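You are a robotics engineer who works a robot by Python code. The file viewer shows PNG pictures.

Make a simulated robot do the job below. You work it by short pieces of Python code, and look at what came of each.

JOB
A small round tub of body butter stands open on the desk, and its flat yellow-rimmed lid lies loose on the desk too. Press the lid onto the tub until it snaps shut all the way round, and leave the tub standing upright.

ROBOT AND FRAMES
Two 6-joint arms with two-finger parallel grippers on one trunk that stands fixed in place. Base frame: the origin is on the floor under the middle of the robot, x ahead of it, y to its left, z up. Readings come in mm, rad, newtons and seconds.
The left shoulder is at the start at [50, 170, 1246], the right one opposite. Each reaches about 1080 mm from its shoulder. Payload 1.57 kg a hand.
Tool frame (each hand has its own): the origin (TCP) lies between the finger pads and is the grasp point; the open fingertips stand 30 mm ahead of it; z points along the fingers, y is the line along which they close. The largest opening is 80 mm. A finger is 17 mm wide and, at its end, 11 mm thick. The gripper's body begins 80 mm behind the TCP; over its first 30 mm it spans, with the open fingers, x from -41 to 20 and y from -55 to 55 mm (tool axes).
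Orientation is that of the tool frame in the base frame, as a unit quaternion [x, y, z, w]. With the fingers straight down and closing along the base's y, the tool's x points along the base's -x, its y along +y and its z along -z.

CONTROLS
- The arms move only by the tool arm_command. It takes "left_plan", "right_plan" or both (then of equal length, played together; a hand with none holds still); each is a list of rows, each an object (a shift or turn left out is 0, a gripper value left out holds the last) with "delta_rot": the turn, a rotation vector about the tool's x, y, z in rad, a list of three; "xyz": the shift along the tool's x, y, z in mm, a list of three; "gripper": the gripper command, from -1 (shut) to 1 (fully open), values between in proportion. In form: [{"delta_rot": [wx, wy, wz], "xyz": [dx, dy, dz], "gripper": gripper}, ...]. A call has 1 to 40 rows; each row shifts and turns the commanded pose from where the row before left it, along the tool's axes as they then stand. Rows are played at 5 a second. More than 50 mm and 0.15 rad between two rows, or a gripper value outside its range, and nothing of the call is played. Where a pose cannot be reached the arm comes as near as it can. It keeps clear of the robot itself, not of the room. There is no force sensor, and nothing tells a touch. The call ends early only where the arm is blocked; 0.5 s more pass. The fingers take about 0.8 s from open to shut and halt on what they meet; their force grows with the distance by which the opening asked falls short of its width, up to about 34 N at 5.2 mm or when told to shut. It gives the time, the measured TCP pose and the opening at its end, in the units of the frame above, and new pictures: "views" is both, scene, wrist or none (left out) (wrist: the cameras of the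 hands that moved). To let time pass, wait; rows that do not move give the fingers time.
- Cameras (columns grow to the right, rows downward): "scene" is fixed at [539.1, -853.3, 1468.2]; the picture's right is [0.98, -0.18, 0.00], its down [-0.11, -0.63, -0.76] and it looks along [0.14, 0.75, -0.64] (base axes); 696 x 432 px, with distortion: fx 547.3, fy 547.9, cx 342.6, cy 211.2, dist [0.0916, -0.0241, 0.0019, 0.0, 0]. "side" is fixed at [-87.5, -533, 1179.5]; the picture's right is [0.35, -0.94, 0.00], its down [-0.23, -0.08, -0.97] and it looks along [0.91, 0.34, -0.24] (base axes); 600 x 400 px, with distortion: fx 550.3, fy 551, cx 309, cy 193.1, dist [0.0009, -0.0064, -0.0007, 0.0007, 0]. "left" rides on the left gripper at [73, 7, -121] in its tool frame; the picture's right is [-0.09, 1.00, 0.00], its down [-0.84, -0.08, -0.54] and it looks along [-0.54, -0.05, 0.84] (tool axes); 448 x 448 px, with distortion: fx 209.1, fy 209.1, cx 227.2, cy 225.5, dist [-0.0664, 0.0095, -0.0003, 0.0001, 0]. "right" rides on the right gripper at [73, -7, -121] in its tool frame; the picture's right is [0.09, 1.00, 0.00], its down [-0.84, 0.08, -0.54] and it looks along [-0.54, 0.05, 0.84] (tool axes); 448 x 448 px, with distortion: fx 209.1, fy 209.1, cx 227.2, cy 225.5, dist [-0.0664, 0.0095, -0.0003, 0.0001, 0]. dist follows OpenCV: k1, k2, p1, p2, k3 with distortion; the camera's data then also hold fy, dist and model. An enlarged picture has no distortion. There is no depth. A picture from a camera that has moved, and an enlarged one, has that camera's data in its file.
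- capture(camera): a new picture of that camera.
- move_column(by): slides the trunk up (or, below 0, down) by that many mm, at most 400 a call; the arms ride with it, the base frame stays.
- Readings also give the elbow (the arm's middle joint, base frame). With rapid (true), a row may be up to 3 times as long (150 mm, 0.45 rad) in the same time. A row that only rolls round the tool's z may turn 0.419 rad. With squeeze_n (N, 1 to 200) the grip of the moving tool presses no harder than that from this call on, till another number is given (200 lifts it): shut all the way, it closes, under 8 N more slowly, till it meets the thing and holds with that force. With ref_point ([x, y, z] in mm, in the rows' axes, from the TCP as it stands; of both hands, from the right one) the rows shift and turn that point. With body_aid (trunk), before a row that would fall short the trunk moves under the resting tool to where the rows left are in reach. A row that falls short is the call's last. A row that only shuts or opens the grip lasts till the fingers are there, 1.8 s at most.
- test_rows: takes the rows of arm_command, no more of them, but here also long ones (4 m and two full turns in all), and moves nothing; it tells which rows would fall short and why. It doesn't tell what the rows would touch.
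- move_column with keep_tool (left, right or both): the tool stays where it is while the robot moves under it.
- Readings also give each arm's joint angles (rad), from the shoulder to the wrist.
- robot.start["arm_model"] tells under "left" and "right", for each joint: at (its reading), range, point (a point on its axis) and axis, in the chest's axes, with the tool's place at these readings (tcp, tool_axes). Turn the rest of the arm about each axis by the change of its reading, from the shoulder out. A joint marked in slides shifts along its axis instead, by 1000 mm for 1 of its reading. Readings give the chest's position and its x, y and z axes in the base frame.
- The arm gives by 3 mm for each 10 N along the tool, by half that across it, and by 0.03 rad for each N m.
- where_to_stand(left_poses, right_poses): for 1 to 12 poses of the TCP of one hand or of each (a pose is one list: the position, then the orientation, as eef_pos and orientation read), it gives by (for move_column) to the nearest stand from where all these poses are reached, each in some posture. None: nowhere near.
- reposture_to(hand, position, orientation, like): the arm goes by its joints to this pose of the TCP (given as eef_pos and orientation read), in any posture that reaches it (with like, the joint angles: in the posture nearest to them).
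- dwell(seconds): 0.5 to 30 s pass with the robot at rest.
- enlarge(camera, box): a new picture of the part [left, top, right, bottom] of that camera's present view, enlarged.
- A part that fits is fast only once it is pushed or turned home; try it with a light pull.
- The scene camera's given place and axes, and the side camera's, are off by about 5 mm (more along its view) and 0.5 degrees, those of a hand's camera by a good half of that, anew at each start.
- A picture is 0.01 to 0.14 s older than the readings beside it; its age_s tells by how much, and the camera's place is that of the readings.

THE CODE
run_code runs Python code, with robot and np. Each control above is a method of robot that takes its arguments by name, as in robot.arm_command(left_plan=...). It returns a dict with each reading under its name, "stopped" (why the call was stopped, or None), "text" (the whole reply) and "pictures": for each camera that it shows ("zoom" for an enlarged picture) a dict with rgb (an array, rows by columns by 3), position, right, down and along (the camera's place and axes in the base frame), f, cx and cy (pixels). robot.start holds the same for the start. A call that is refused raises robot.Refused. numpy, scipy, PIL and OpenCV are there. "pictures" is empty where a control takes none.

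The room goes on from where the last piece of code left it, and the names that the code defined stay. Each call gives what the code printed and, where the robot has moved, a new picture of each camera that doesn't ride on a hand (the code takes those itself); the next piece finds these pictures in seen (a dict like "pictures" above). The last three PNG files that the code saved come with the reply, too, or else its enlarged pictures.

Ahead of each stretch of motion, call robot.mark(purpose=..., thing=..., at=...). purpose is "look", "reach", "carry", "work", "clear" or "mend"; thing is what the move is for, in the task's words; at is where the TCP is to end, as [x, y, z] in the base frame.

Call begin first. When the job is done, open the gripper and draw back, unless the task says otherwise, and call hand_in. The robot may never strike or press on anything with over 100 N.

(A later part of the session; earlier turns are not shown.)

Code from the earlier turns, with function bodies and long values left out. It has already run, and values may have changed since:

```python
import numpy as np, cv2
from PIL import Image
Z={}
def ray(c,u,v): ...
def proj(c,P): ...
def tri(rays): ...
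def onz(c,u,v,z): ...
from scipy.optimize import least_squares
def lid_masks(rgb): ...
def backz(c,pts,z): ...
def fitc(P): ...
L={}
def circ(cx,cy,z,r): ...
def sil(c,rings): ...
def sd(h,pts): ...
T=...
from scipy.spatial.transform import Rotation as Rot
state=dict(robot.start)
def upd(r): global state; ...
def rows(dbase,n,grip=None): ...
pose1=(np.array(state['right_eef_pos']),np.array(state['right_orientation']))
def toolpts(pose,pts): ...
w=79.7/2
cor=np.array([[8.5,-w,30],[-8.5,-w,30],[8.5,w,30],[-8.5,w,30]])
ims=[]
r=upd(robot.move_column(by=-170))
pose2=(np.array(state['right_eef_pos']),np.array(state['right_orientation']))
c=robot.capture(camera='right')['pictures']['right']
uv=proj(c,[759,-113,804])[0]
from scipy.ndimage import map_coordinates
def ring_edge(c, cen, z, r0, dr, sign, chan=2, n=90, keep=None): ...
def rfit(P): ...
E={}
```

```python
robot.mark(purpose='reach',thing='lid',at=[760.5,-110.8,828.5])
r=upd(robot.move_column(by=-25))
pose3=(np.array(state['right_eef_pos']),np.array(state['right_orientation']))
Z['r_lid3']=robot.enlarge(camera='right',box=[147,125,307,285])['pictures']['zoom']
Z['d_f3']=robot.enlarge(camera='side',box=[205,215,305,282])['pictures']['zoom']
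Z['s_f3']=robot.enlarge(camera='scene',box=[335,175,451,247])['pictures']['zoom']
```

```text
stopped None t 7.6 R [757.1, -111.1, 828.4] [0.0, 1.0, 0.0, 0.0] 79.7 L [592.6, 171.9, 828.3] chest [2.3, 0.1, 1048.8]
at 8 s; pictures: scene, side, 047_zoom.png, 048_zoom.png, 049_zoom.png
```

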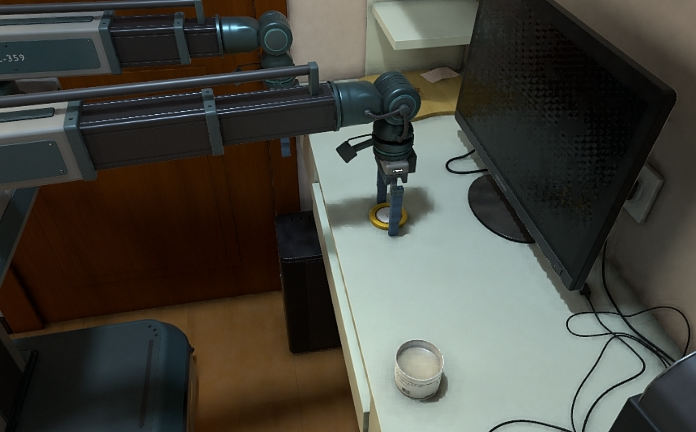

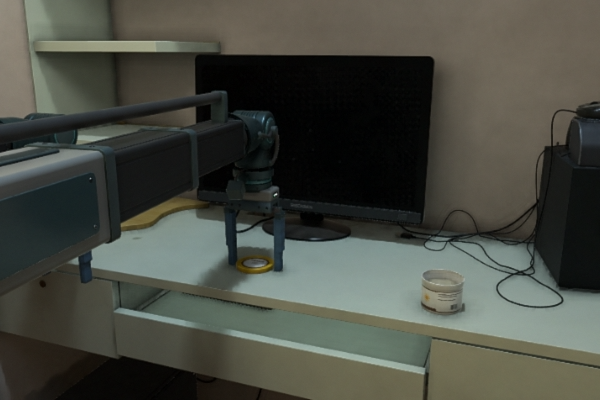

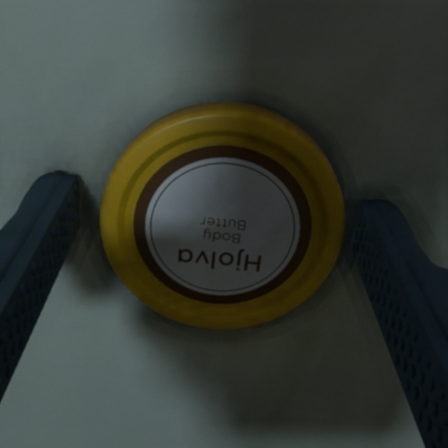

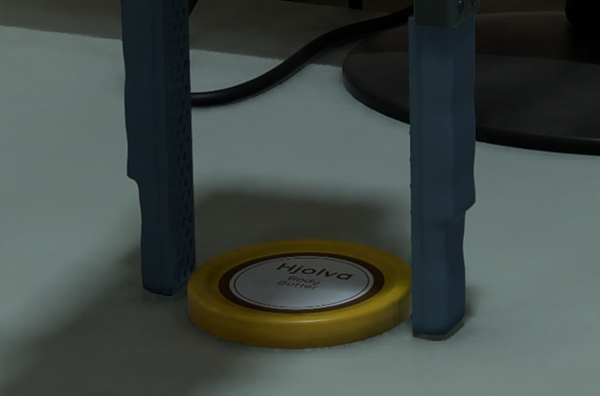

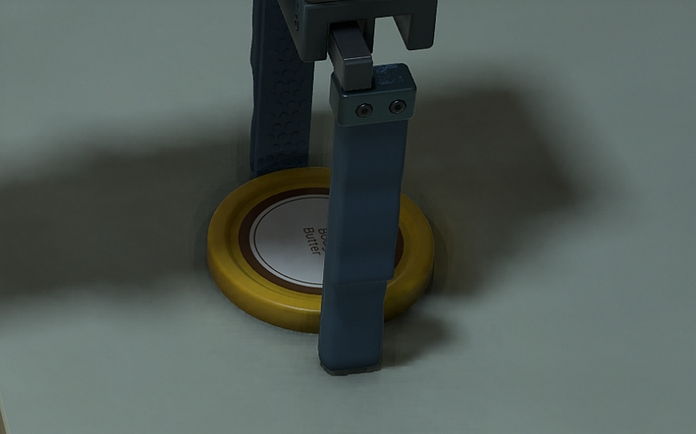

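```python
rp=[{"xyz":[-2.0,0.2,0],"gripper":0.9},{"xyz":[-1.0,0.1,0],"gripper":0.8},{"gripper":-1}]
r=upd(robot.arm_command(right_plan=rp,squeeze_n=25))
pose4=(np.array(state['right_eef_pos']),np.array(state['right_orientation']))
Z['r_lid4']=robot.enlarge(camera='right',box=[147,125,307,285])['pictures']['zoom']
Z['d_f4']=robot.enlarge(camera='side',box=[205,215,305,282])['pictures']['zoom']
Z['s_f4']=robot.enlarge(camera='scene',box=[335,175,451,247])['pictures']['zoom']
for k in ['r_lid3','r_lid4']:
    E[k]=ring_edge(Z[k],[761,-113],804.5,22.3,2.5,-1);print(k,rfit(backz(Z[k],E[k],804.5)),Z[k]['position'])
```

```text
stopped None t 8.9 R [761.1, -111.7, 828.8] [0.0, 1.0, 0.0, -0.001] 71.2 L [592.6, 171.8, 828.4] chest [2.3, 0.1, 1048.8]
r_lid3 (array([ 759.77, -113.22,   22.21]), 0.017) [ 684.  -119.4  949.6]
r_lid4 (array([ 760.91, -114.71,   22.19]), 0.017) [ 688.2 -119.7  949.6]
at 9 s; pictures: scene, side, 052_zoom.png, 053_zoom.png, 054_zoom.png
```

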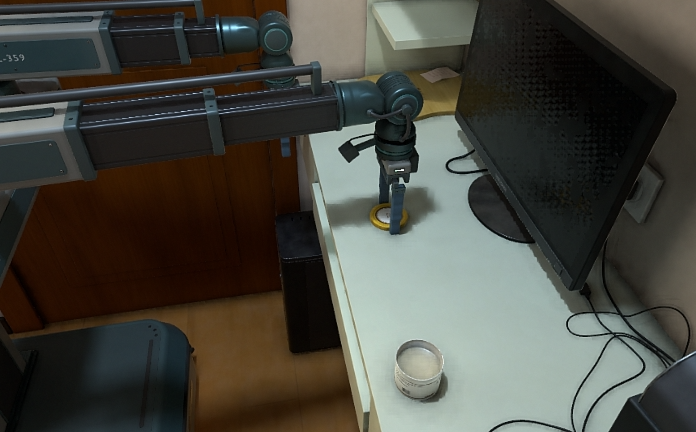

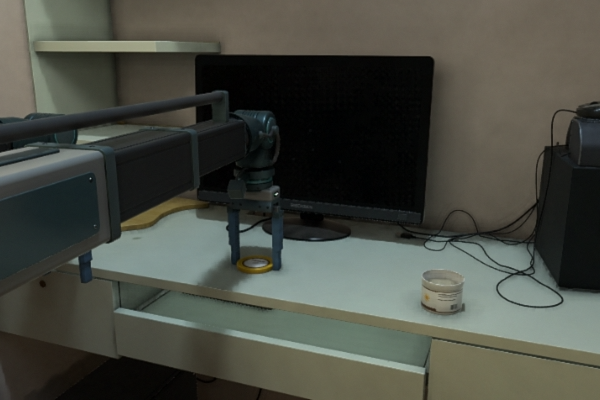

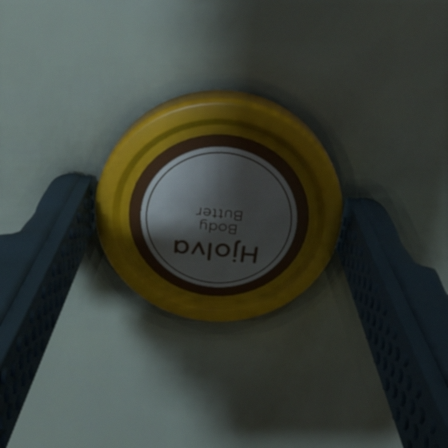

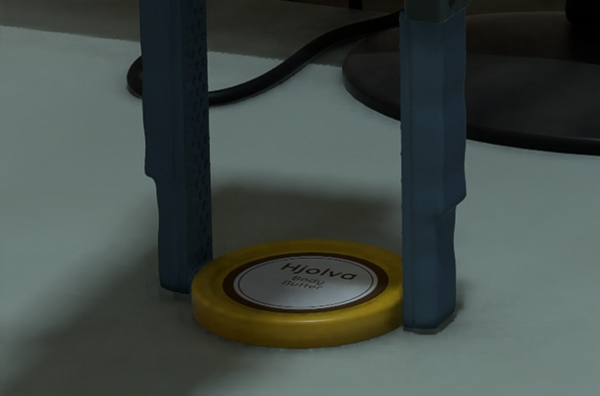

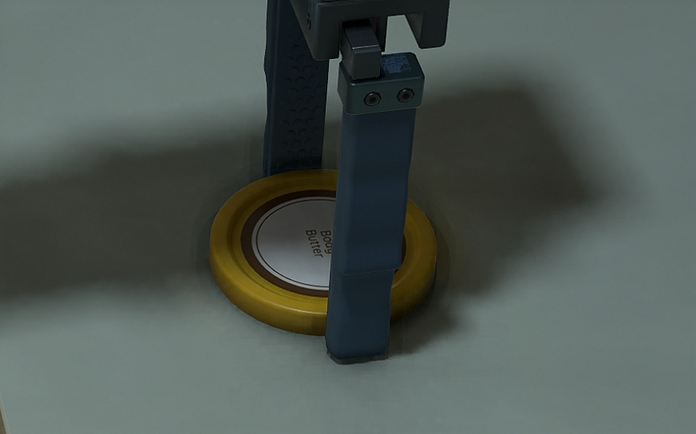

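```python
def corr(k,pts):
    c=Z[k]
    off=np.array([-13,20])/3300 if k[0]=='d' else np.array([6,14.5])/3283
    return np.array(pts,float)+off*c['f']
for z in [843,845,847]:
    print(z,[fitc(backz(Z[k],corr(k,T[k]),z))[:2] for k in ['s_tub','d_tub']],fitc(backz(Z['r_tub'],T['r_tub'],z))[:2])
robot.mark(purpose='carry',thing='lid',at=[717,-448,898])
r=upd(robot.move_column(by=70))
pose5=(np.array(state['right_eef_pos']),np.array(state['right_orientation']))
Z['r_lid5']=robot.enlarge(camera='right',box=[147,125,307,285])['pictures']['zoom']
Z['d_f5']=robot.enlarge(camera='side',box=[205,185,305,252])['pictures']['zoom']
k='r_lid5';zz=pose5[0][2]-24.3
E[k]=ring_edge(Z[k],[761,-114.5],zz,22.3,2.5,-1);print(k,rfit(backz(Z[k],E[k],zz)),Z[k]['position'])
```

```text
843 [(array([ 717.49242959, -445.88257656]), np.float64(31.378639961514857)), (array([ 720.04508546, -450.10072009]), np.float64(31.35168122565565))] (array([ 717.50029832, -449.50003973]), np.float64(31.3862379894038))
845 [(array([ 716.92175643, -447.18589525]), np.float64(31.278260435095355)), (array([ 715.24541184, -450.59343498]), np.float64(31.165341366953108))] (array([ 716.13747033, -450.12995033]), np.float64(31.17899970620145))
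847 [(array([ 716.35108327, -448.48921395]), np.float64(31.177880908658995)), (array([ 710.44573823, -451.08614987]), np.float64(30.97900150826002))] (array([ 714.77464235, -450.75986093]), np.float64(30.971761423006605))
stopped None t 10.2 R [760.6, -110.3, 898.3] [0.0, 1.0, 0.0, -0.002] 71.2 L [593.7, 170.1, 899.2] chest [1.0, -0.2, 1119.7]
r_lid5 (array([ 761.36, -114.29,   22.27]), 0.024) [ 688.5 -119.2 1019.8]
at 10 s; pictures: scene, side, 057_zoom.png, 058_zoom.png
```

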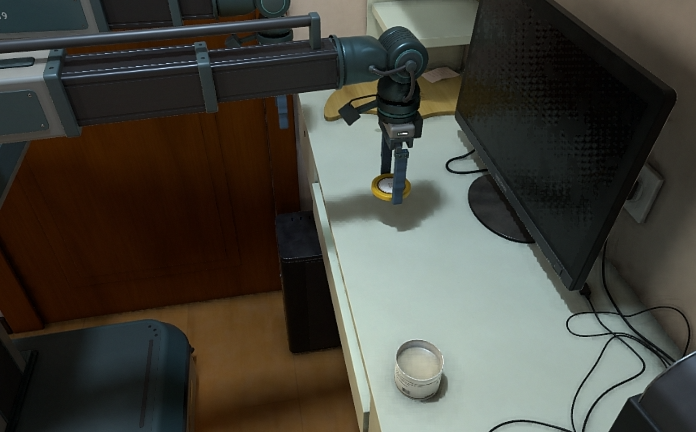

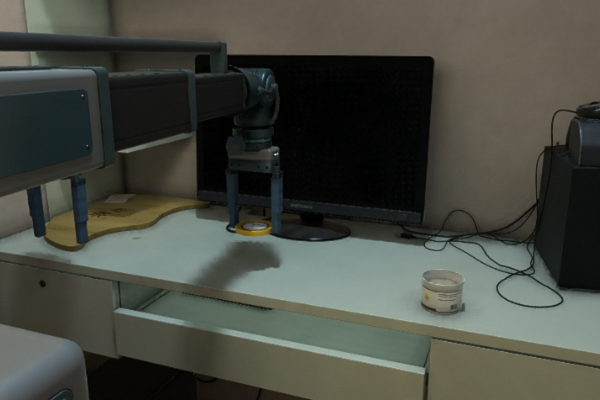

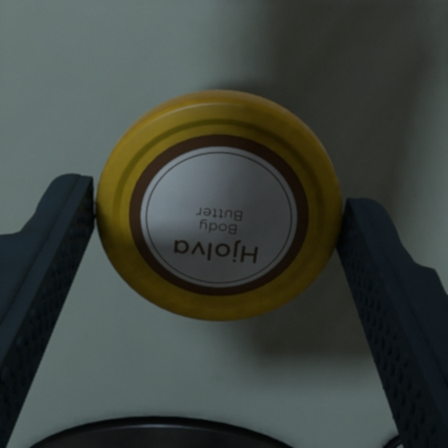

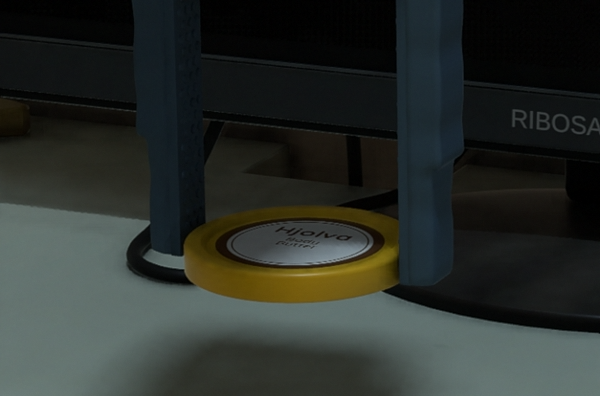

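```python
robot.mark(purpose='carry',thing='lid',at=[716.5,-448,898.5])
r=upd(robot.arm_command(right_plan=rows([716.5-760.7,-448+111.2,0],14)))
pose6=(np.array(state['right_eef_pos']),np.array(state['right_orientation']))
Z['r6']=robot.enlarge(camera='right',box=[157,125,297,265])['pictures']['zoom']
Z['d6']=robot.enlarge(camera='side',box=[385,240,505,320])['pictures']['zoom']
Z['s6']=robot.enlarge(camera='scene',box=[350,315,495,405])['pictures']['zoom']
```

```text
stopped None t 13.3 R [716.2, -448.5, 899.2] [0.0, 1.0, 0.0, -0.002] 71.2 L [593.5, 169.6, 899.4] chest [1.1, 0.4, 1119.6]
at 13 s; pictures: scene, side, 061_zoom.png, 062_zoom.png, 063_zoom.png
```

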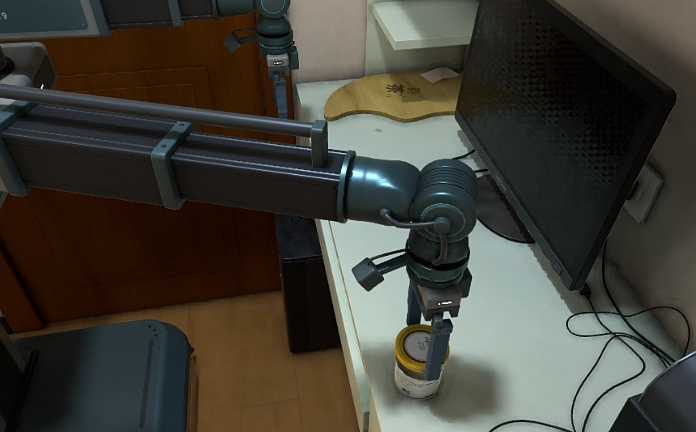

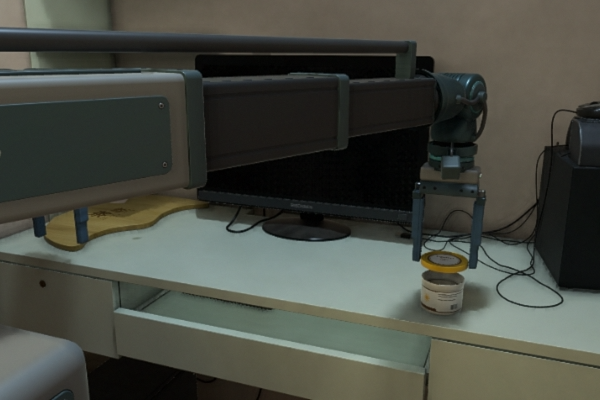

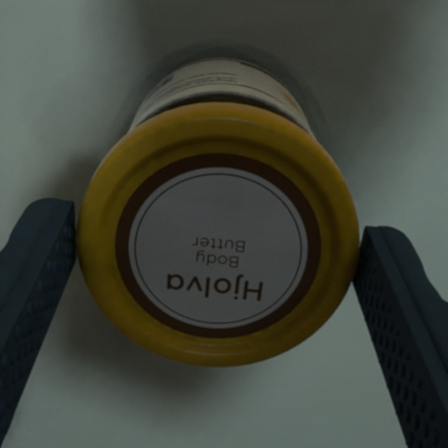

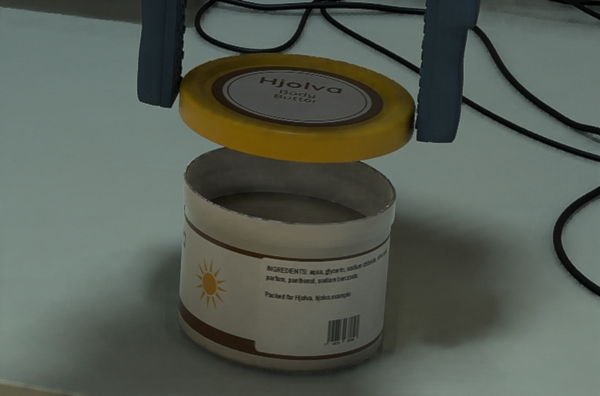

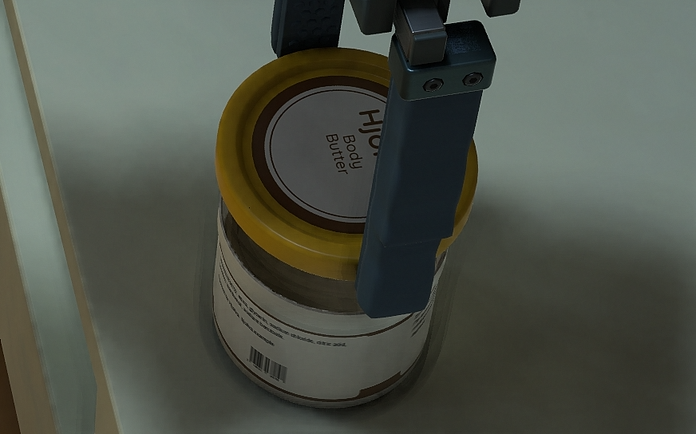

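```python
def show(k,ptsl,gam=0.6):
    im=(np.clip((Z[k]['rgb']/255.)**gam*1.1,0,1)*255).astype(np.uint8).copy()
    for pts in ptsl:
        for u,v in pts: cv2.circle(im,(int(round(u)),int(round(v))),1,(255,0,0),-1)
    return im
def joint(keys,Es,p0,tilt=False):
    rs={k:[ray(Z[k],u,v) for u,v in Es[k]] for k in keys}
    def f(p):
        n=np.array([p[4],p[5],1.0]) if tilt else np.array([0,0,1.])
        out=[]
        for k in keys:
            o=rs[k][0][0];D=np.array([d for _,d in rs[k]])
            t=((p[:3]-o)@n)/(D@n);P=o+D*t[:,None]
            out.append(np.linalg.norm(P-p[:3],axis=1)-p[3])
        return np.concatenate(out)
    s=least_squares(f,list(p0)+([0,0] if tilt else []),loss='cauchy',f_scale=0.2)
    return s.x.round(3),round(float(np.median(abs(s.fun))),3)
# label
cd=onz(Z['d6'],297,93,880);cs=onz(Z['s6'],341,154,880);print(cd,cs)
E['d6']=ring_edge(Z['d6'],cd,880,22.3,2.5,-1)
E['s6']=ring_edge(Z['s6'],cs,880,22.3,2.5,-1,keep=lambda a:1.2<a<4.7)
E['r6']=ring_edge(Z['r6'],[716.8,-451.5],874.5,22.3,2.5,-1)
# tub rim: outer edge of the bright lip in the start pictures
def ridge(c,cen,z,r0,dr,n=120,keep=None):
    g=cv2.GaussianBlur(c['rgb'][...,2].astype(float),(0,0),0.8);out=[]
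    for a in np.linspace(0,2*np.pi,n,endpoint=False):
        if keep is not None and not keep(a): continue
        rr=np.linspace(r0-dr,r0+dr,81)
        uv=proj(c,np.c_[cen[0]+rr*np.cos(a),cen[1]+rr*np.sin(a),np.full_like(rr,z)])
        v=map_coordinates(g,[uv[:,1],uv[:,0]],order=3,mode='nearest');i=np.argmax(v)
        if 0<i<80: out.append(uv[i])
    return np.array(out)
for k in T:
    cen,rr,_=fitc(backz(Z[k],T[k],850));E[k]=ridge(Z[k],cen,850,rr,1.5);print(k,len(E[k]),rfit(backz(Z[k],E[k],845)))
lab,_=joint(['d6','s6'],E,[716,-450,880,22.3]);rim,_=joint(['d_tub','s_tub'],E,[716,-450,850,31])
print('label',lab,'rim',rim,lab-rim)
print('label tilt',joint(['d6','s6'],E,[716,-450,880,22.3],True),'rim tilt',joint(['d_tub','s_tub'],E,[716,-450,850,31],True))
dz=lab[2]-rim[2]
for a,b in [('d6','d_tub'),('s6','s_tub')]:
    print(a,rfit(backz(Z[a],E[a],lab[2]))[0]-rfit(backz(Z[b],E[b],rim[2]))[0])
print('hand',rfit(backz(Z['r6'],E['r6'],874.6)),Z['r6']['position'])
print('hand tilt',joint(['r6'],E,[716,-450,874.6,22.3],True))
Image.fromarray(np.hstack([show('d6',[E['d6']]),show('d_tub',[E['d_tub']])])).save('a.png')
Image.fromarray(np.hstack([show('s6',[E['s6']]),show('s_tub',[E['s_tub']])])).save('b.png')
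im=show('r6',[E['r6'],proj(Z['r6'],circ(716.3,-450.5,844.5,31.3))[::3],proj(Z['r6'],circ(716.3,-450.5,797,31.0))[::3]])
Image.fromarray(im).resize((896,896),Image.LANCZOS).save('c.png')
```

```text
[ 716.45570214 -454.02399524  880.        ] [ 713.9583671  -448.14659455  880.        ]
s_tub 120 (array([ 716.63, -442.72,   31.39]), 0.048)
d_tub 120 (array([ 730.35, -451.82,   31.97]), 0.164)
r_tub 109 (array([ 716.14, -449.76,   31.28]), 0.038)
label [ 715.601 -447.968  880.188   22.035] rim [ 713.924 -453.383  851.723   31.315] [ 1.677  5.415 28.465 -9.28 ]
label tilt (array([ 7.18478e+02, -4.47474e+02,  8.78230e+02,  2.46520e+01,
        3.60000e-02,  8.90000e-02]), 0.672) rim tilt (array([ 7.14432e+02, -4.48529e+02,  8.51822e+02,  3.09580e+01,
        8.00000e-03,  6.10000e-02]), 1.276)
d6 [-0.07 -0.6  -9.12]
s6 [ 0.88 -0.8  -9.02]
hand (array([ 717.32, -451.25,   22.33]), 0.018) [ 644.2 -456.6 1021. ]
hand tilt (array([ 6.442e+02, -4.566e+02,  1.021e+03,  0.000e+00,  2.000e-02,
       -1.000e-03]), 0.0)
at 13 s; pictures: a.png, b.png, c.png
```

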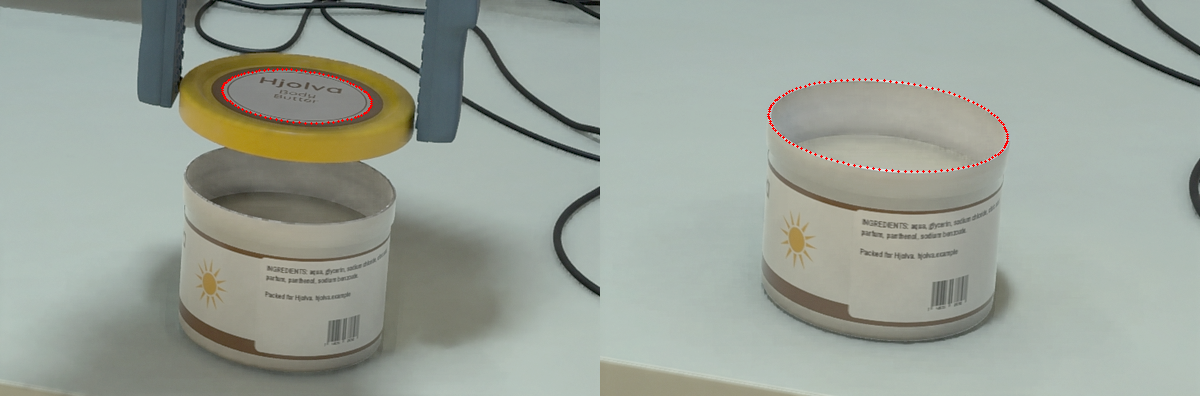

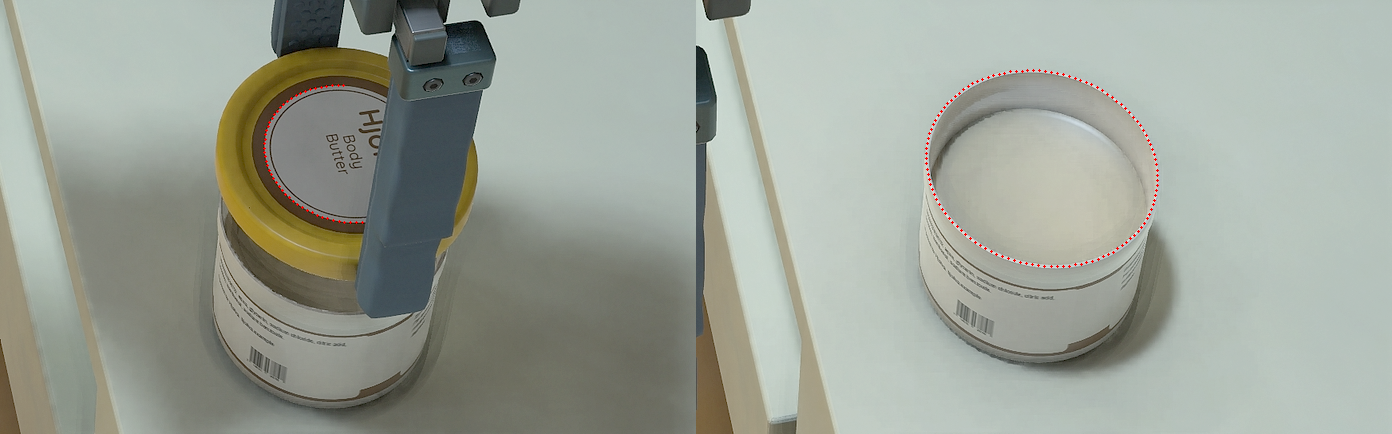

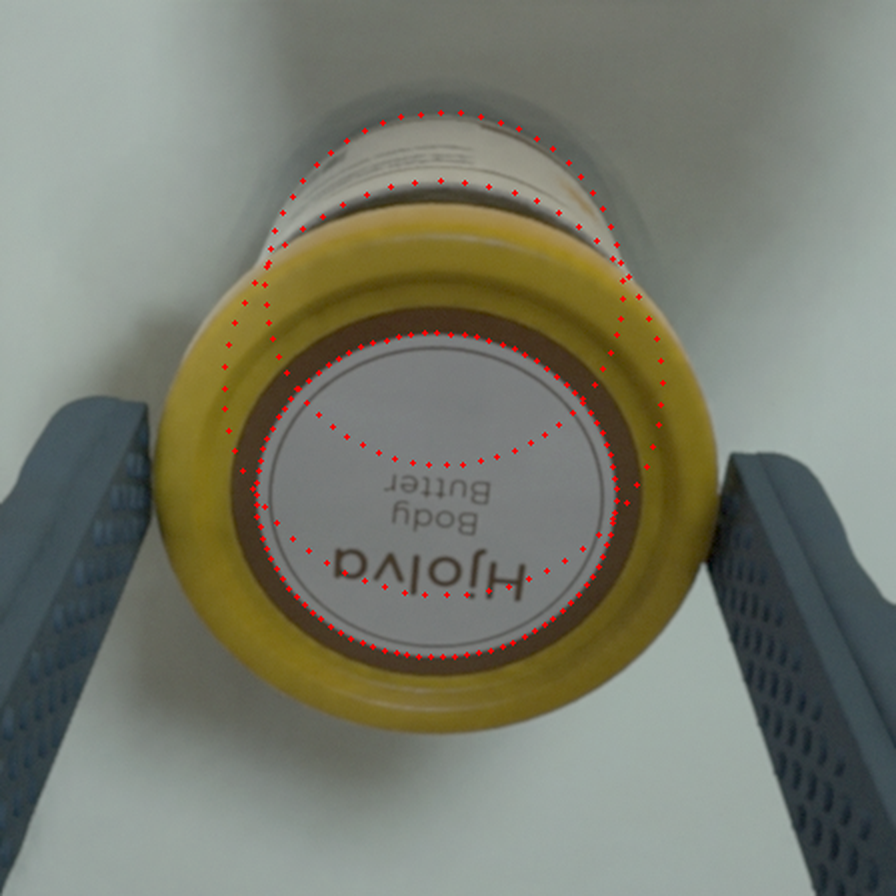

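```python
r=upd(robot.arm_command(right_plan=rows([-0.7,0.8,0],1)))
def meas(tag,zl):
    Z['r'+tag]=robot.enlarge(camera='right',box=[157,125,297,265])['pictures']['zoom']
    Z['d'+tag]=robot.enlarge(camera='side',box=[385,240,505,320])['pictures']['zoom']
    Z['s'+tag]=robot.enlarge(camera='scene',box=[350,315,495,405])['pictures']['zoom']
    out={}
    for a,b,keep in [('d'+tag,'d_tub',None),('s'+tag,'s_tub',lambda a:1.3<a<4.6)]:
        t=rfit(backz(Z[b],E[b],851.7))[0]
        E[a]=ring_edge(Z[a],t[:2],851.7+zl,22.3,2.5,-1,keep=keep)
        print(a,[(d,(rfit(backz(Z[a],E[a],851.7+d))[0]-[t[0],t[1],0]).round(2)) for d in (zl-0.5,zl,zl+0.5)])
meas('7',28.5)
```

```text
stopped None t 13.7 R [716.3, -446.8, 899.1] [0.0, 1.0, 0.0, -0.002] 71.2 L [593.5, 169.6, 899.4] chest [1.1, 0.4, 1119.6]
d7 [(28.0, array([ 0.18,  0.43, 22.26])), (28.5, array([-1.16,  0.3 , 22.22])), (29.0, array([-2.5 ,  0.16, 22.18]))]
s7 [(28.0, array([-2.000e-02,  3.100e-01,  2.205e+01])), (28.5, array([-0.17, -0.04, 22.03])), (29.0, array([-0.32, -0.38, 22.02]))]
at 14 s; pictures: scene, side, 066_zoom.png, 067_zoom.png, 068_zoom.png
```

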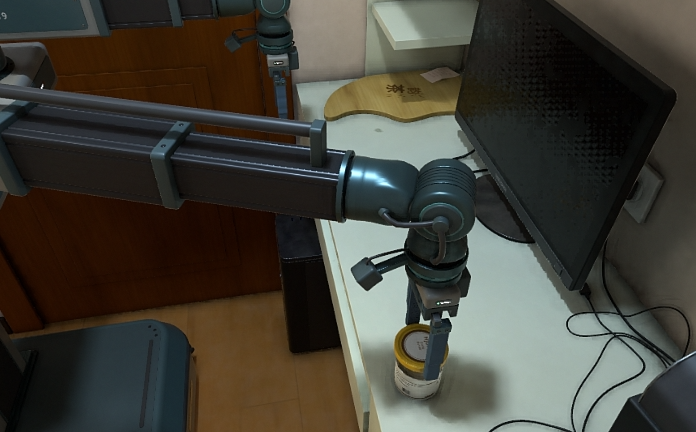

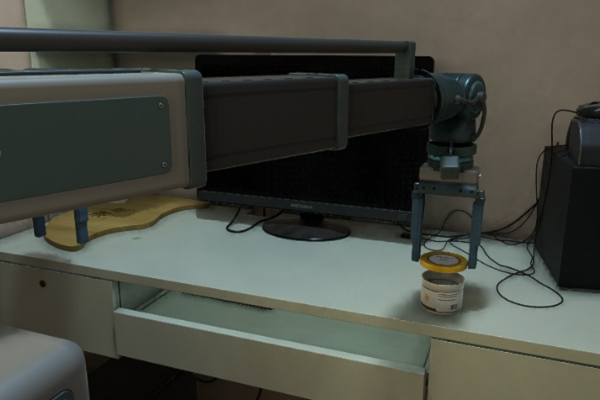

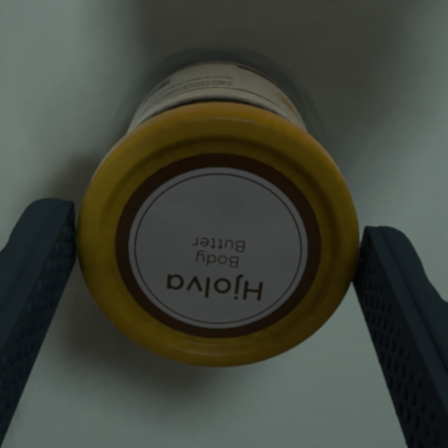

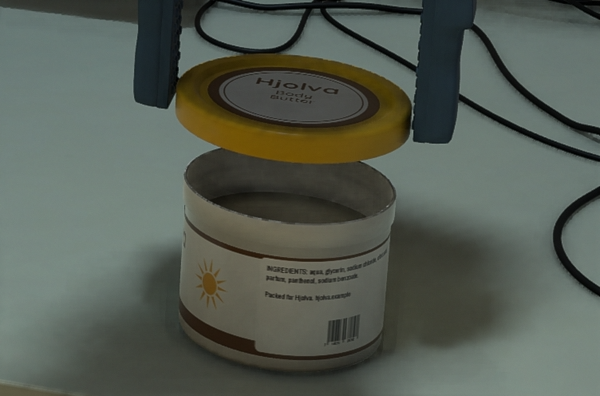

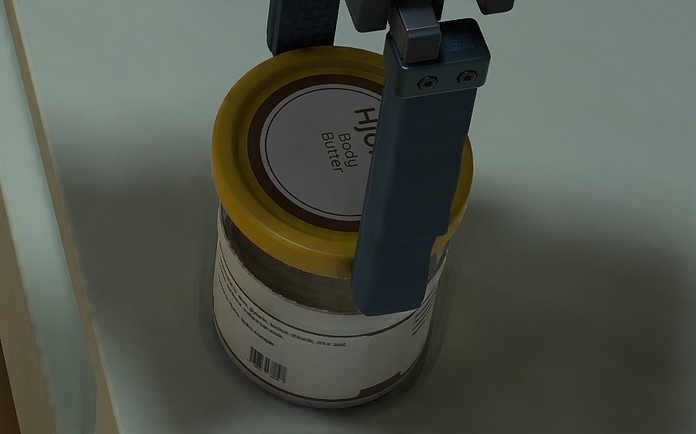

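```python
robot.mark(purpose='carry',thing='lid',at=[716,-447.5,874])
r=upd(robot.move_column(by=-25))
print(r['text'])
meas('8',4)
```

```text
stopped None t 14.7 R [715.7, -446.2, 872.6] [0.0, 1.0, 0.0, -0.002] 71.2 L [592.2, 170.4, 873.9] chest [1.3, -0.7, 1095.4]
clock: 14.7
left_eef_pos: [592.2, 170.4, 873.9]
left_orientation: [0.001, 1.0, 0.0, 0.0]
left_opening: 79.9
left_joint angles: [0.0, 0.0, 0.101, 0.04, 0.0, -1.569, -0.002]
left_elbow: [493.4, 167.3, 1095.2]
right_eef_pos: [715.7, -446.2, 872.6]
right_orientation: [0.0, 1.0, 0.0, -0.002]
right_opening: 71.2
right_joint angles: [0.394, 0.0, 0.161, 0.161, -0.002, -1.573, -0.394]
right_elbow: [622.2, -407.5, 1094.2]
trunk travel left (down, up): [-601.0, 369.0]
chest position: [1.3, -0.7, 1095.4]
chest axes: [[1.0, 0.0, -0.0014], [0.0, 1.0, 0.0004], [0.0014, -0.0004, 1.0]]
d8 [(3.5, array([ 1.57,  1.36, 22.64])), (4, array([ 0.33,  1.24, 22.6 ])), (4.5, array([-0.91,  1.11, 22.57]))]
s8 [(3.5, array([-0.56,  1.2 , 21.78])), (4, array([-0.71,  0.87, 21.77])), (4.5, array([-0.85,  0.53, 21.75]))]
at 15 s; pictures: scene, side, 071_zoom.png, 072_zoom.png, 073_zoom.png
```

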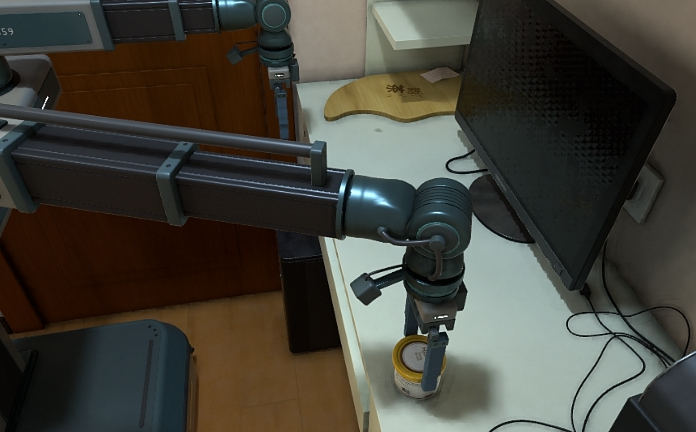

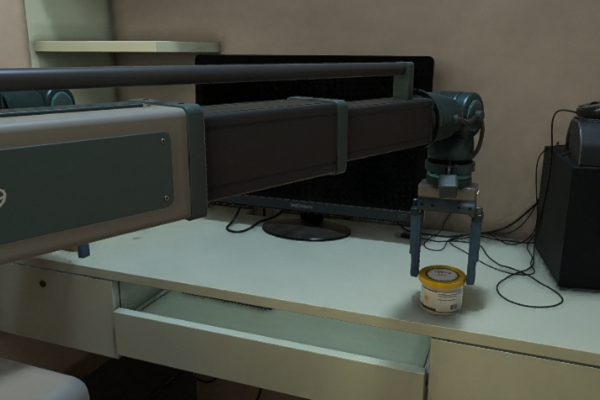

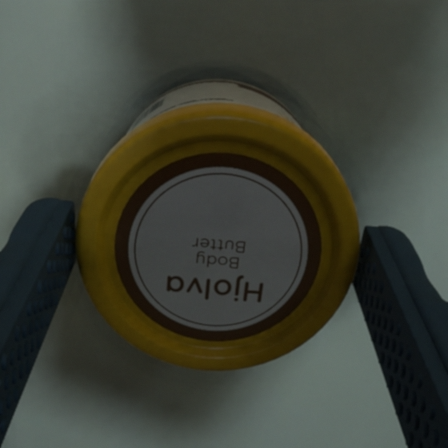

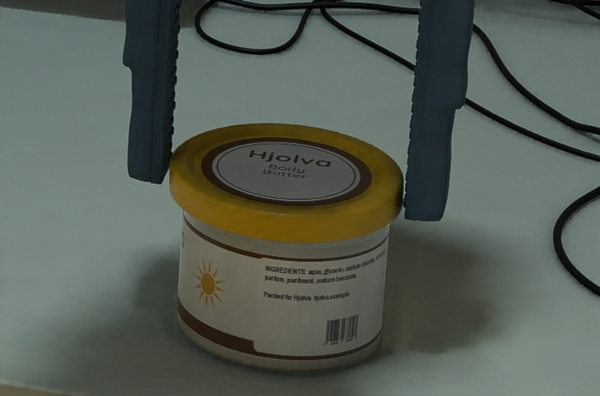

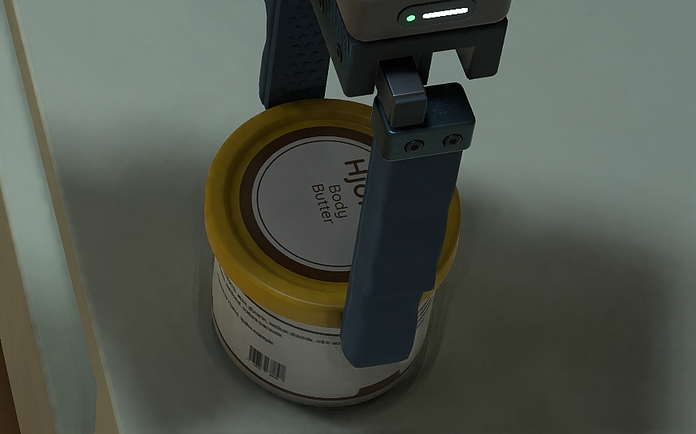

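```python
def pose_circle(k,pts,p0,R):
    rs=[ray(Z[k],u,v) for u,v in pts];o=rs[0][0];D=np.array([d for _,d in rs])
    def f(p):
        n=np.array([p[3],p[4],1.0]);t=((p[:3]-o)@n)/(D@n);P=o+D*t[:,None]
        return np.linalg.norm(P-p[:3],axis=1)-R
    s=least_squares(f,list(p0)+[0,0],loss='cauchy',f_scale=0.1)
    return s.x[:3].round(2),np.degrees(s.x[3:]).round(2),round(float(np.median(abs(s.fun))),3)
for k,z in [('r_lid3',804.5),('r_lid4',804.5),('r_lid5',874.5),('r6',874.5),('r7',874.5),('r8',849.5)]:
    c=Z[k];p0=[c['position'][0]+73,c['position'][1]+5.3,z]
    if k=='r_lid3': p0=[759.8,-113.2,z]
    E[k]=ring_edge(c,p0[:2],z,22.3,2.0,-1,n=180)
    a=pose_circle(k,E[k],p0,22.3);print(k,a,(a[0]-c['position']).round(2))
for k,z in [('d6',880),('d7',880),('d8',856)]:
    print(k,pose_circle(k,E[k],[714,-453,z],22.2), cv2.fitEllipse(E[k].astype(np.float32)))
Z['d8z']=robot.enlarge(camera='side',box=[402,255,482,308])['pictures']['zoom']
Z['s8z']=robot.enlarge(camera='scene',box=[370,330,470,402])['pictures']['zoom']
Image.fromarray(show('d8z',[])).resize((1200,792),Image.LANCZOS).save('a.png')
Image.fromarray(show('s8z',[])).resize((1392,868),Image.LANCZOS).save('b.png')
```

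```text
r_lid3 (array([ 760.06, -113.18,  803.95]), array([0.05, 0.19]), 0.017) [  76.06    6.22 -145.65]
r_lid4 (array([ 761.25, -114.68,  803.82]), array([0.05, 0.18]), 0.014) [  73.05    5.02 -145.78]
r_lid5 (array([ 761.42, -114.28,  873.91]), array([0.16, 0.23]), 0.016) [  72.92    4.92 -145.89]
r6 (array([ 717.16, -451.26,  874.94]), array([0.23, 0.09]), 0.011) [  72.96    5.34 -146.06]
r7 (array([ 716.29, -450.32,  874.34]), array([0.17, 0.16]), 0.017) [  73.09    5.28 -145.96]
r8 (array([ 716.08, -449.52,  849.26]), array([-1.74,  1.14]), 0.012) [  72.88    5.28 -145.44]
d6 (array([ 717.69, -453.7 ,  878.74]), array([-0.22, -0.37]), 0.031) ((296.5942687988281, 96.03784942626953), (51.52854537963867, 149.8885040283203), 95.63929748535156)
d7 (array([ 716.73, -452.76,  878.72]), array([-0.25, -0.33]), 0.035) ((293.073974609375, 96.78377532958984), (51.64018630981445, 149.95460510253906), 95.56654357910156)
d8 (array([ 715.45, -452.09,  854.84]), array([-2.11,  0.66]), 0.025) ((285.67547607421875, 171.09815979003906), (59.16835403442383, 149.00588989257812), 94.82659912109375)
at 15 s; pictures: a.png, b.png
```

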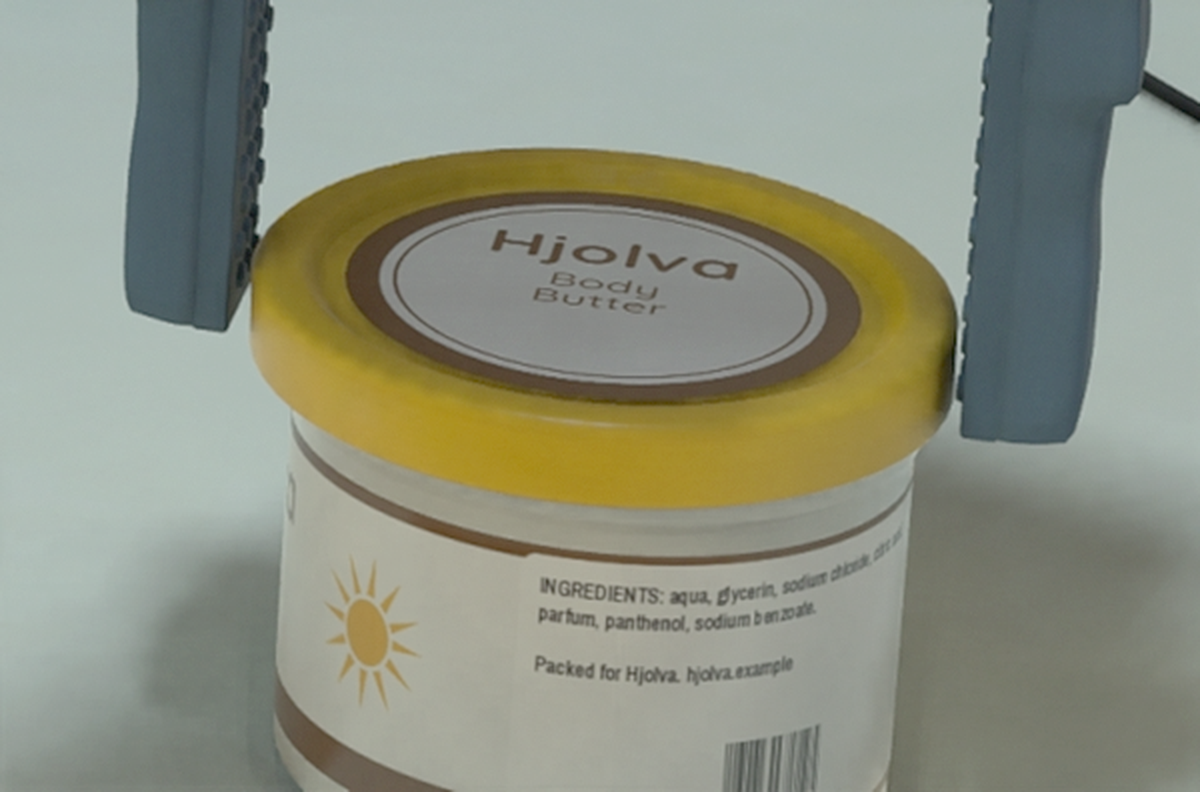

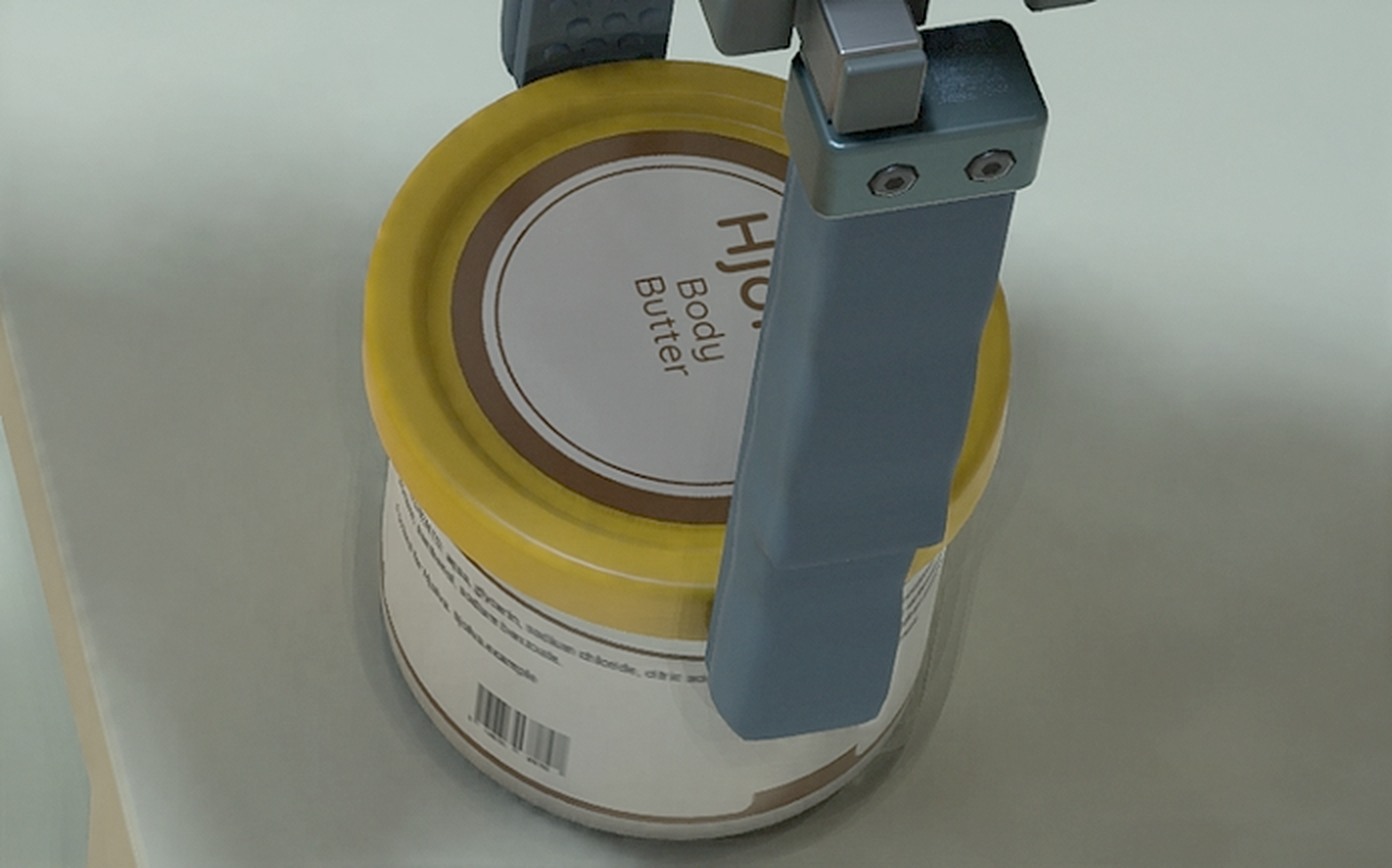

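```python
robot.mark(purpose='work',thing='lid',at=[716,-447,869])
r=upd(robot.move_column(by=-9))
print(r['text'])
meas('9',2)
def lidpose(tag,zl):
    k='r'+tag;c=Z[k];p0=[716,-449.5,845+zl]
    E[k]=ring_edge(c,p0[:2],p0[2],22.3,2.5,-1,n=180)
    a=pose_circle(k,E[k],p0,22.3);print(k,a,(a[0]-c['position']).round(2))
    k='d'+tag;print(k,pose_circle(k,E[k],[714,-453,851+zl],22.2), cv2.fitEllipse(E[k].astype(np.float32)))
lidpose('9',2)
```

```text
stopped None t 15.4 R [714.7, -447.0, 867.1] [0.0, 1.0, -0.001, -0.001] 71.2 L [593.2, 171.8, 865.7] chest [-1.8, 1.5, 1086.3]
clock: 15.4
left_eef_pos: [593.2, 171.8, 865.7]
left_orientation: [0.001, 1.0, -0.001, 0.0]
left_opening: 79.9
left_joint angles: [0.0, 0.0, 0.101, 0.042, 0.0, -1.569, 0.0]
left_elbow: [489.2, 169.6, 1085.0]
right_eef_pos: [714.7, -447.0, 867.1]
right_orientation: [0.0, 1.0, -0.001, -0.001]
right_opening: 71.2
right_joint angles: [0.394, 0.0, 0.161, 0.161, -0.002, -1.571, -0.394]
right_elbow: [622.1, -409.1, 1086.4]
trunk travel left (down, up): [-592.0, 378.0]
chest position: [-1.8, 1.5, 1086.3]
chest axes: [[1.0, 0.0, 0.0003], [0.0, 1.0, -0.0006], [-0.0003, 0.0006, 1.0]]
d9 [(1.5, array([-0.71,  1.25, 22.26])), (2, array([-1.94,  1.12, 22.23])), (2.5, array([-3.17,  1.  , 22.2 ]))]
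s9 [(1.5, array([-0.43,  1.19, 22.02])), (2, array([-0.57,  0.86, 22.01])), (2.5, array([-0.72,  0.53, 21.99]))]
r9 (array([ 716.14, -448.93,  847.49]), array([0.11, 0.24]), 0.015) [  73.84    4.67 -140.61]
d9 (array([ 715.99, -451.94,  852.08]), array([-0.29, -0.34]), 0.024) ((284.8577880859375, 178.70431518554688), (55.439884185791016, 148.871826171875), 96.06520080566406)
at 15 s; pictures: scene, side, 078_zoom.png, 079_zoom.png, 080_zoom.png
```

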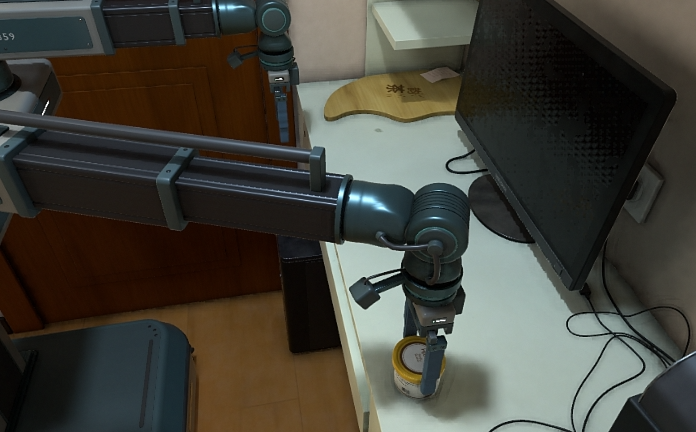

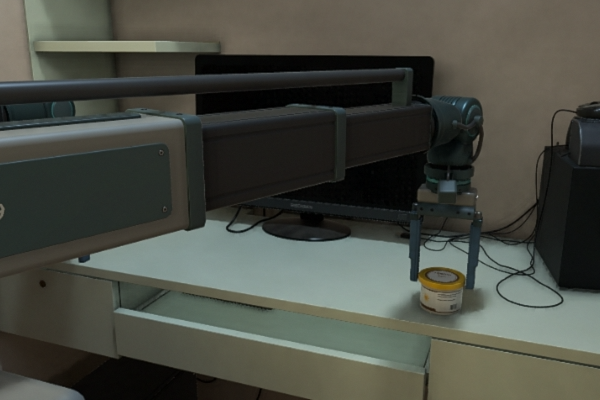

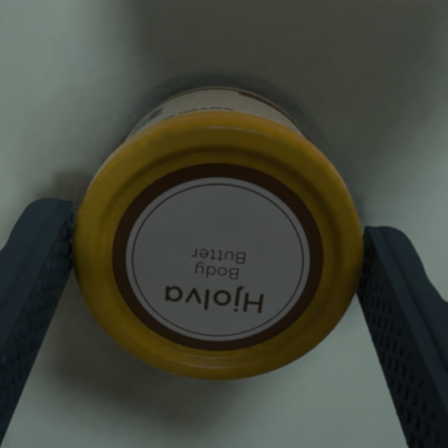

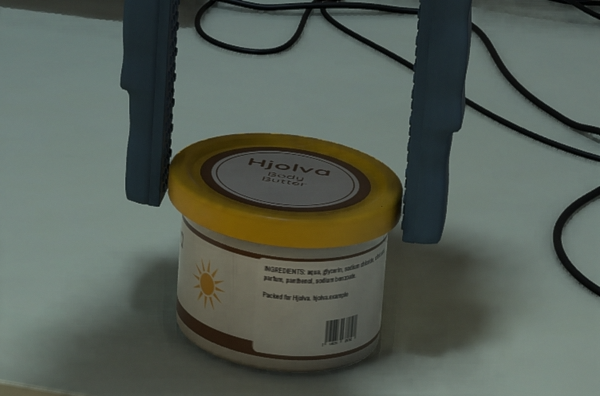

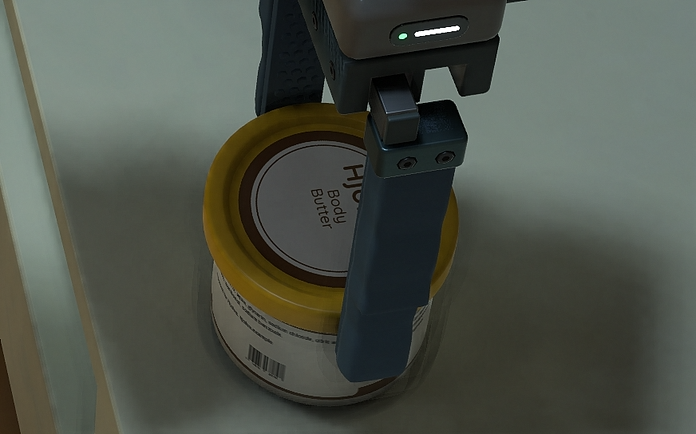

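```python
robot.mark(purpose='reach',thing='lid',at=[716,-446.8,884])
r=upd(robot.arm_command(right_plan=[{"gripper":1}]))
r=upd(robot.move_column(by=19))
meas('10',1.5);lidpose('10',1.5)
```

```text
stopped None t 16.4 R [714.8, -446.6, 864.4] [0.0, 1.0, -0.001, -0.001] 80.0 L [592.5, 170.6, 864.6] chest [1.8, 0.5, 1086.7]
stopped None t 17.1 R [715.9, -447.7, 883.8] [0.0, 1.0, -0.001, -0.001] 80.0 L [593.3, 170.1, 885.2] chest [0.9, 0.8, 1105.9]
d10 [(1.0, array([ 2.14,  0.92, 22.34])), (1.5, array([ 0.91,  0.8 , 22.31])), (2.0, array([-0.32,  0.68, 22.27]))]
s10 [(1.0, array([ 0.24,  1.31, 22.06])), (1.5, array([ 0.1 ,  0.98, 22.04])), (2.0, array([-0.04,  0.65, 22.02]))]
r10 (array([ 715.33, -450.39,  846.83]), array([-66.86,  -4.56]), 0.014) [  71.73    4.51 -158.67]
d10 (array([ 716.02, -452.53,  852.74]), array([-0.28, -0.34]), 0.031) ((286.9782409667969, 176.93597412109375), (55.35335159301758, 148.9292755126953), 96.06233978271484)
at 17 s; pictures: scene, side, 084_zoom.png, 085_zoom.png, 086_zoom.png
```

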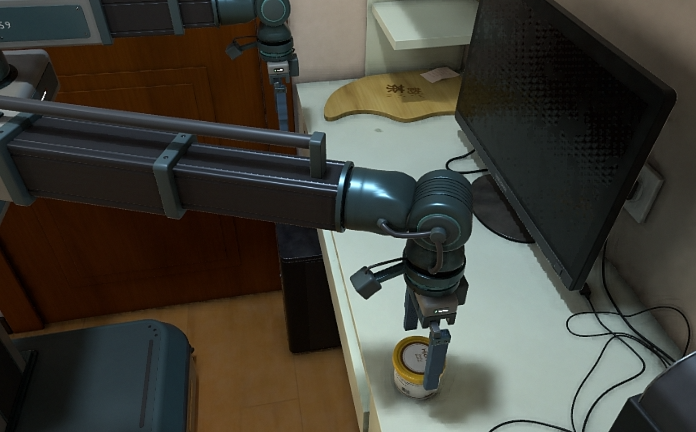

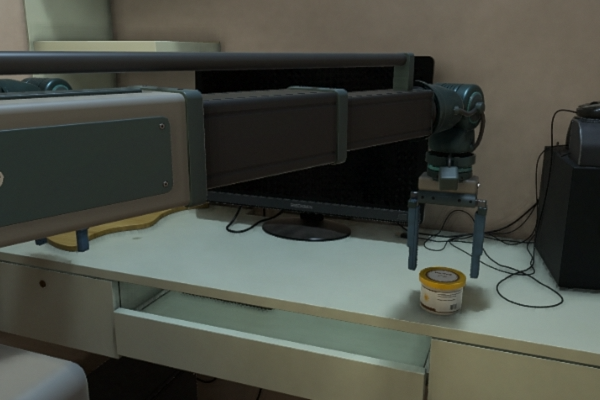

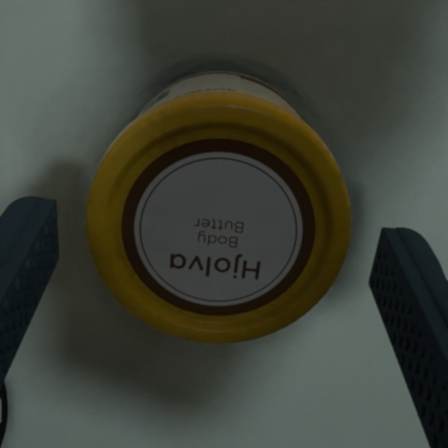

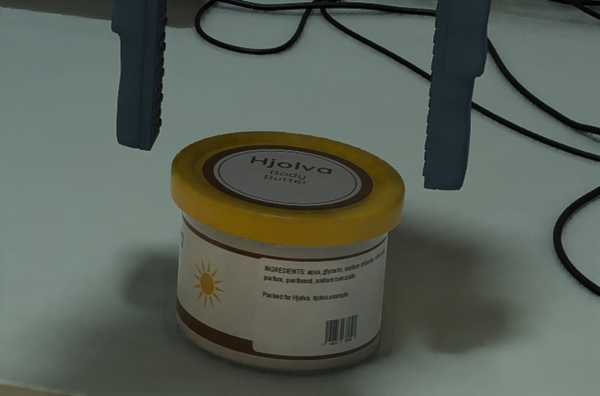

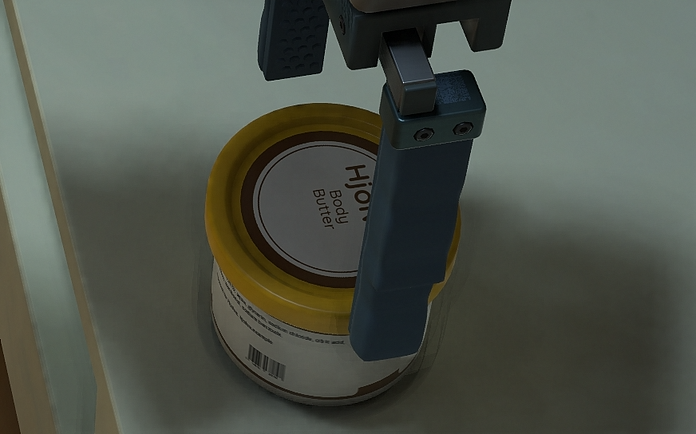

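```python
r=upd(robot.arm_command(right_plan=[{"gripper":-1}],squeeze_n=200))
robot.mark(purpose='work',thing='lid',at=[716,-447,875])
r=upd(robot.move_column(by=-19))
print(r['text'])
Z['r11']=robot.enlarge(camera='right',box=[157,125,297,265])['pictures']['zoom']
Z['d11']=robot.enlarge(camera='side',box=[385,240,505,320])['pictures']['zoom']
Z['s11']=robot.enlarge(camera='scene',box=[350,315,495,405])['pictures']['zoom']
```

```text
stopped None t 18.3 R [714.1, -447.0, 883.7] [-0.001, 1.0, -0.002, 0.002] 0.3 L [593.7, 170.0, 883.4] chest [1.5, -1.1, 1105.0]
stopped the arm was blocked; the commanded pose is now the measured one t 19.2 R [716.4, -446.4, 880.9] [-0.001, 1.0, -0.001, 0.001] 0.3 L [593.2, 170.0, 880.9] chest [0.8, -0.9, 1101.8]
clock: 19.2
left_eef_pos: [593.2, 170.0, 880.9]
left_orientation: [0.001, 1.0, 0.0, 0.0]
left_opening: 79.9
left_joint angles: [0.0, 0.0, 0.101, 0.04, 0.0, -1.569, 0.0]
left_elbow: [489.6, 168.6, 1107.3]
right_eef_pos: [716.4, -446.4, 880.9]
right_orientation: [-0.001, 1.0, -0.001, 0.001]
right_opening: 0.3
right_joint angles: [0.394, 0.0, 0.161, 0.161, -0.002, -1.567, -0.394]
right_elbow: [623.5, -405.3, 1103.8]
trunk travel left (down, up): [-607.0, 363.0]
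chest position: [0.8, -0.9, 1101.8]
chest axes: [[1.0, 0.0, -0.0008], [0.0, 1.0, 0.0001], [0.0008, -0.0001, 1.0]]
stopped: the arm was blocked; the commanded pose is now the measured one
at 19 s; pictures: scene, side, 090_zoom.png, 091_zoom.png, 092_zoom.png
```

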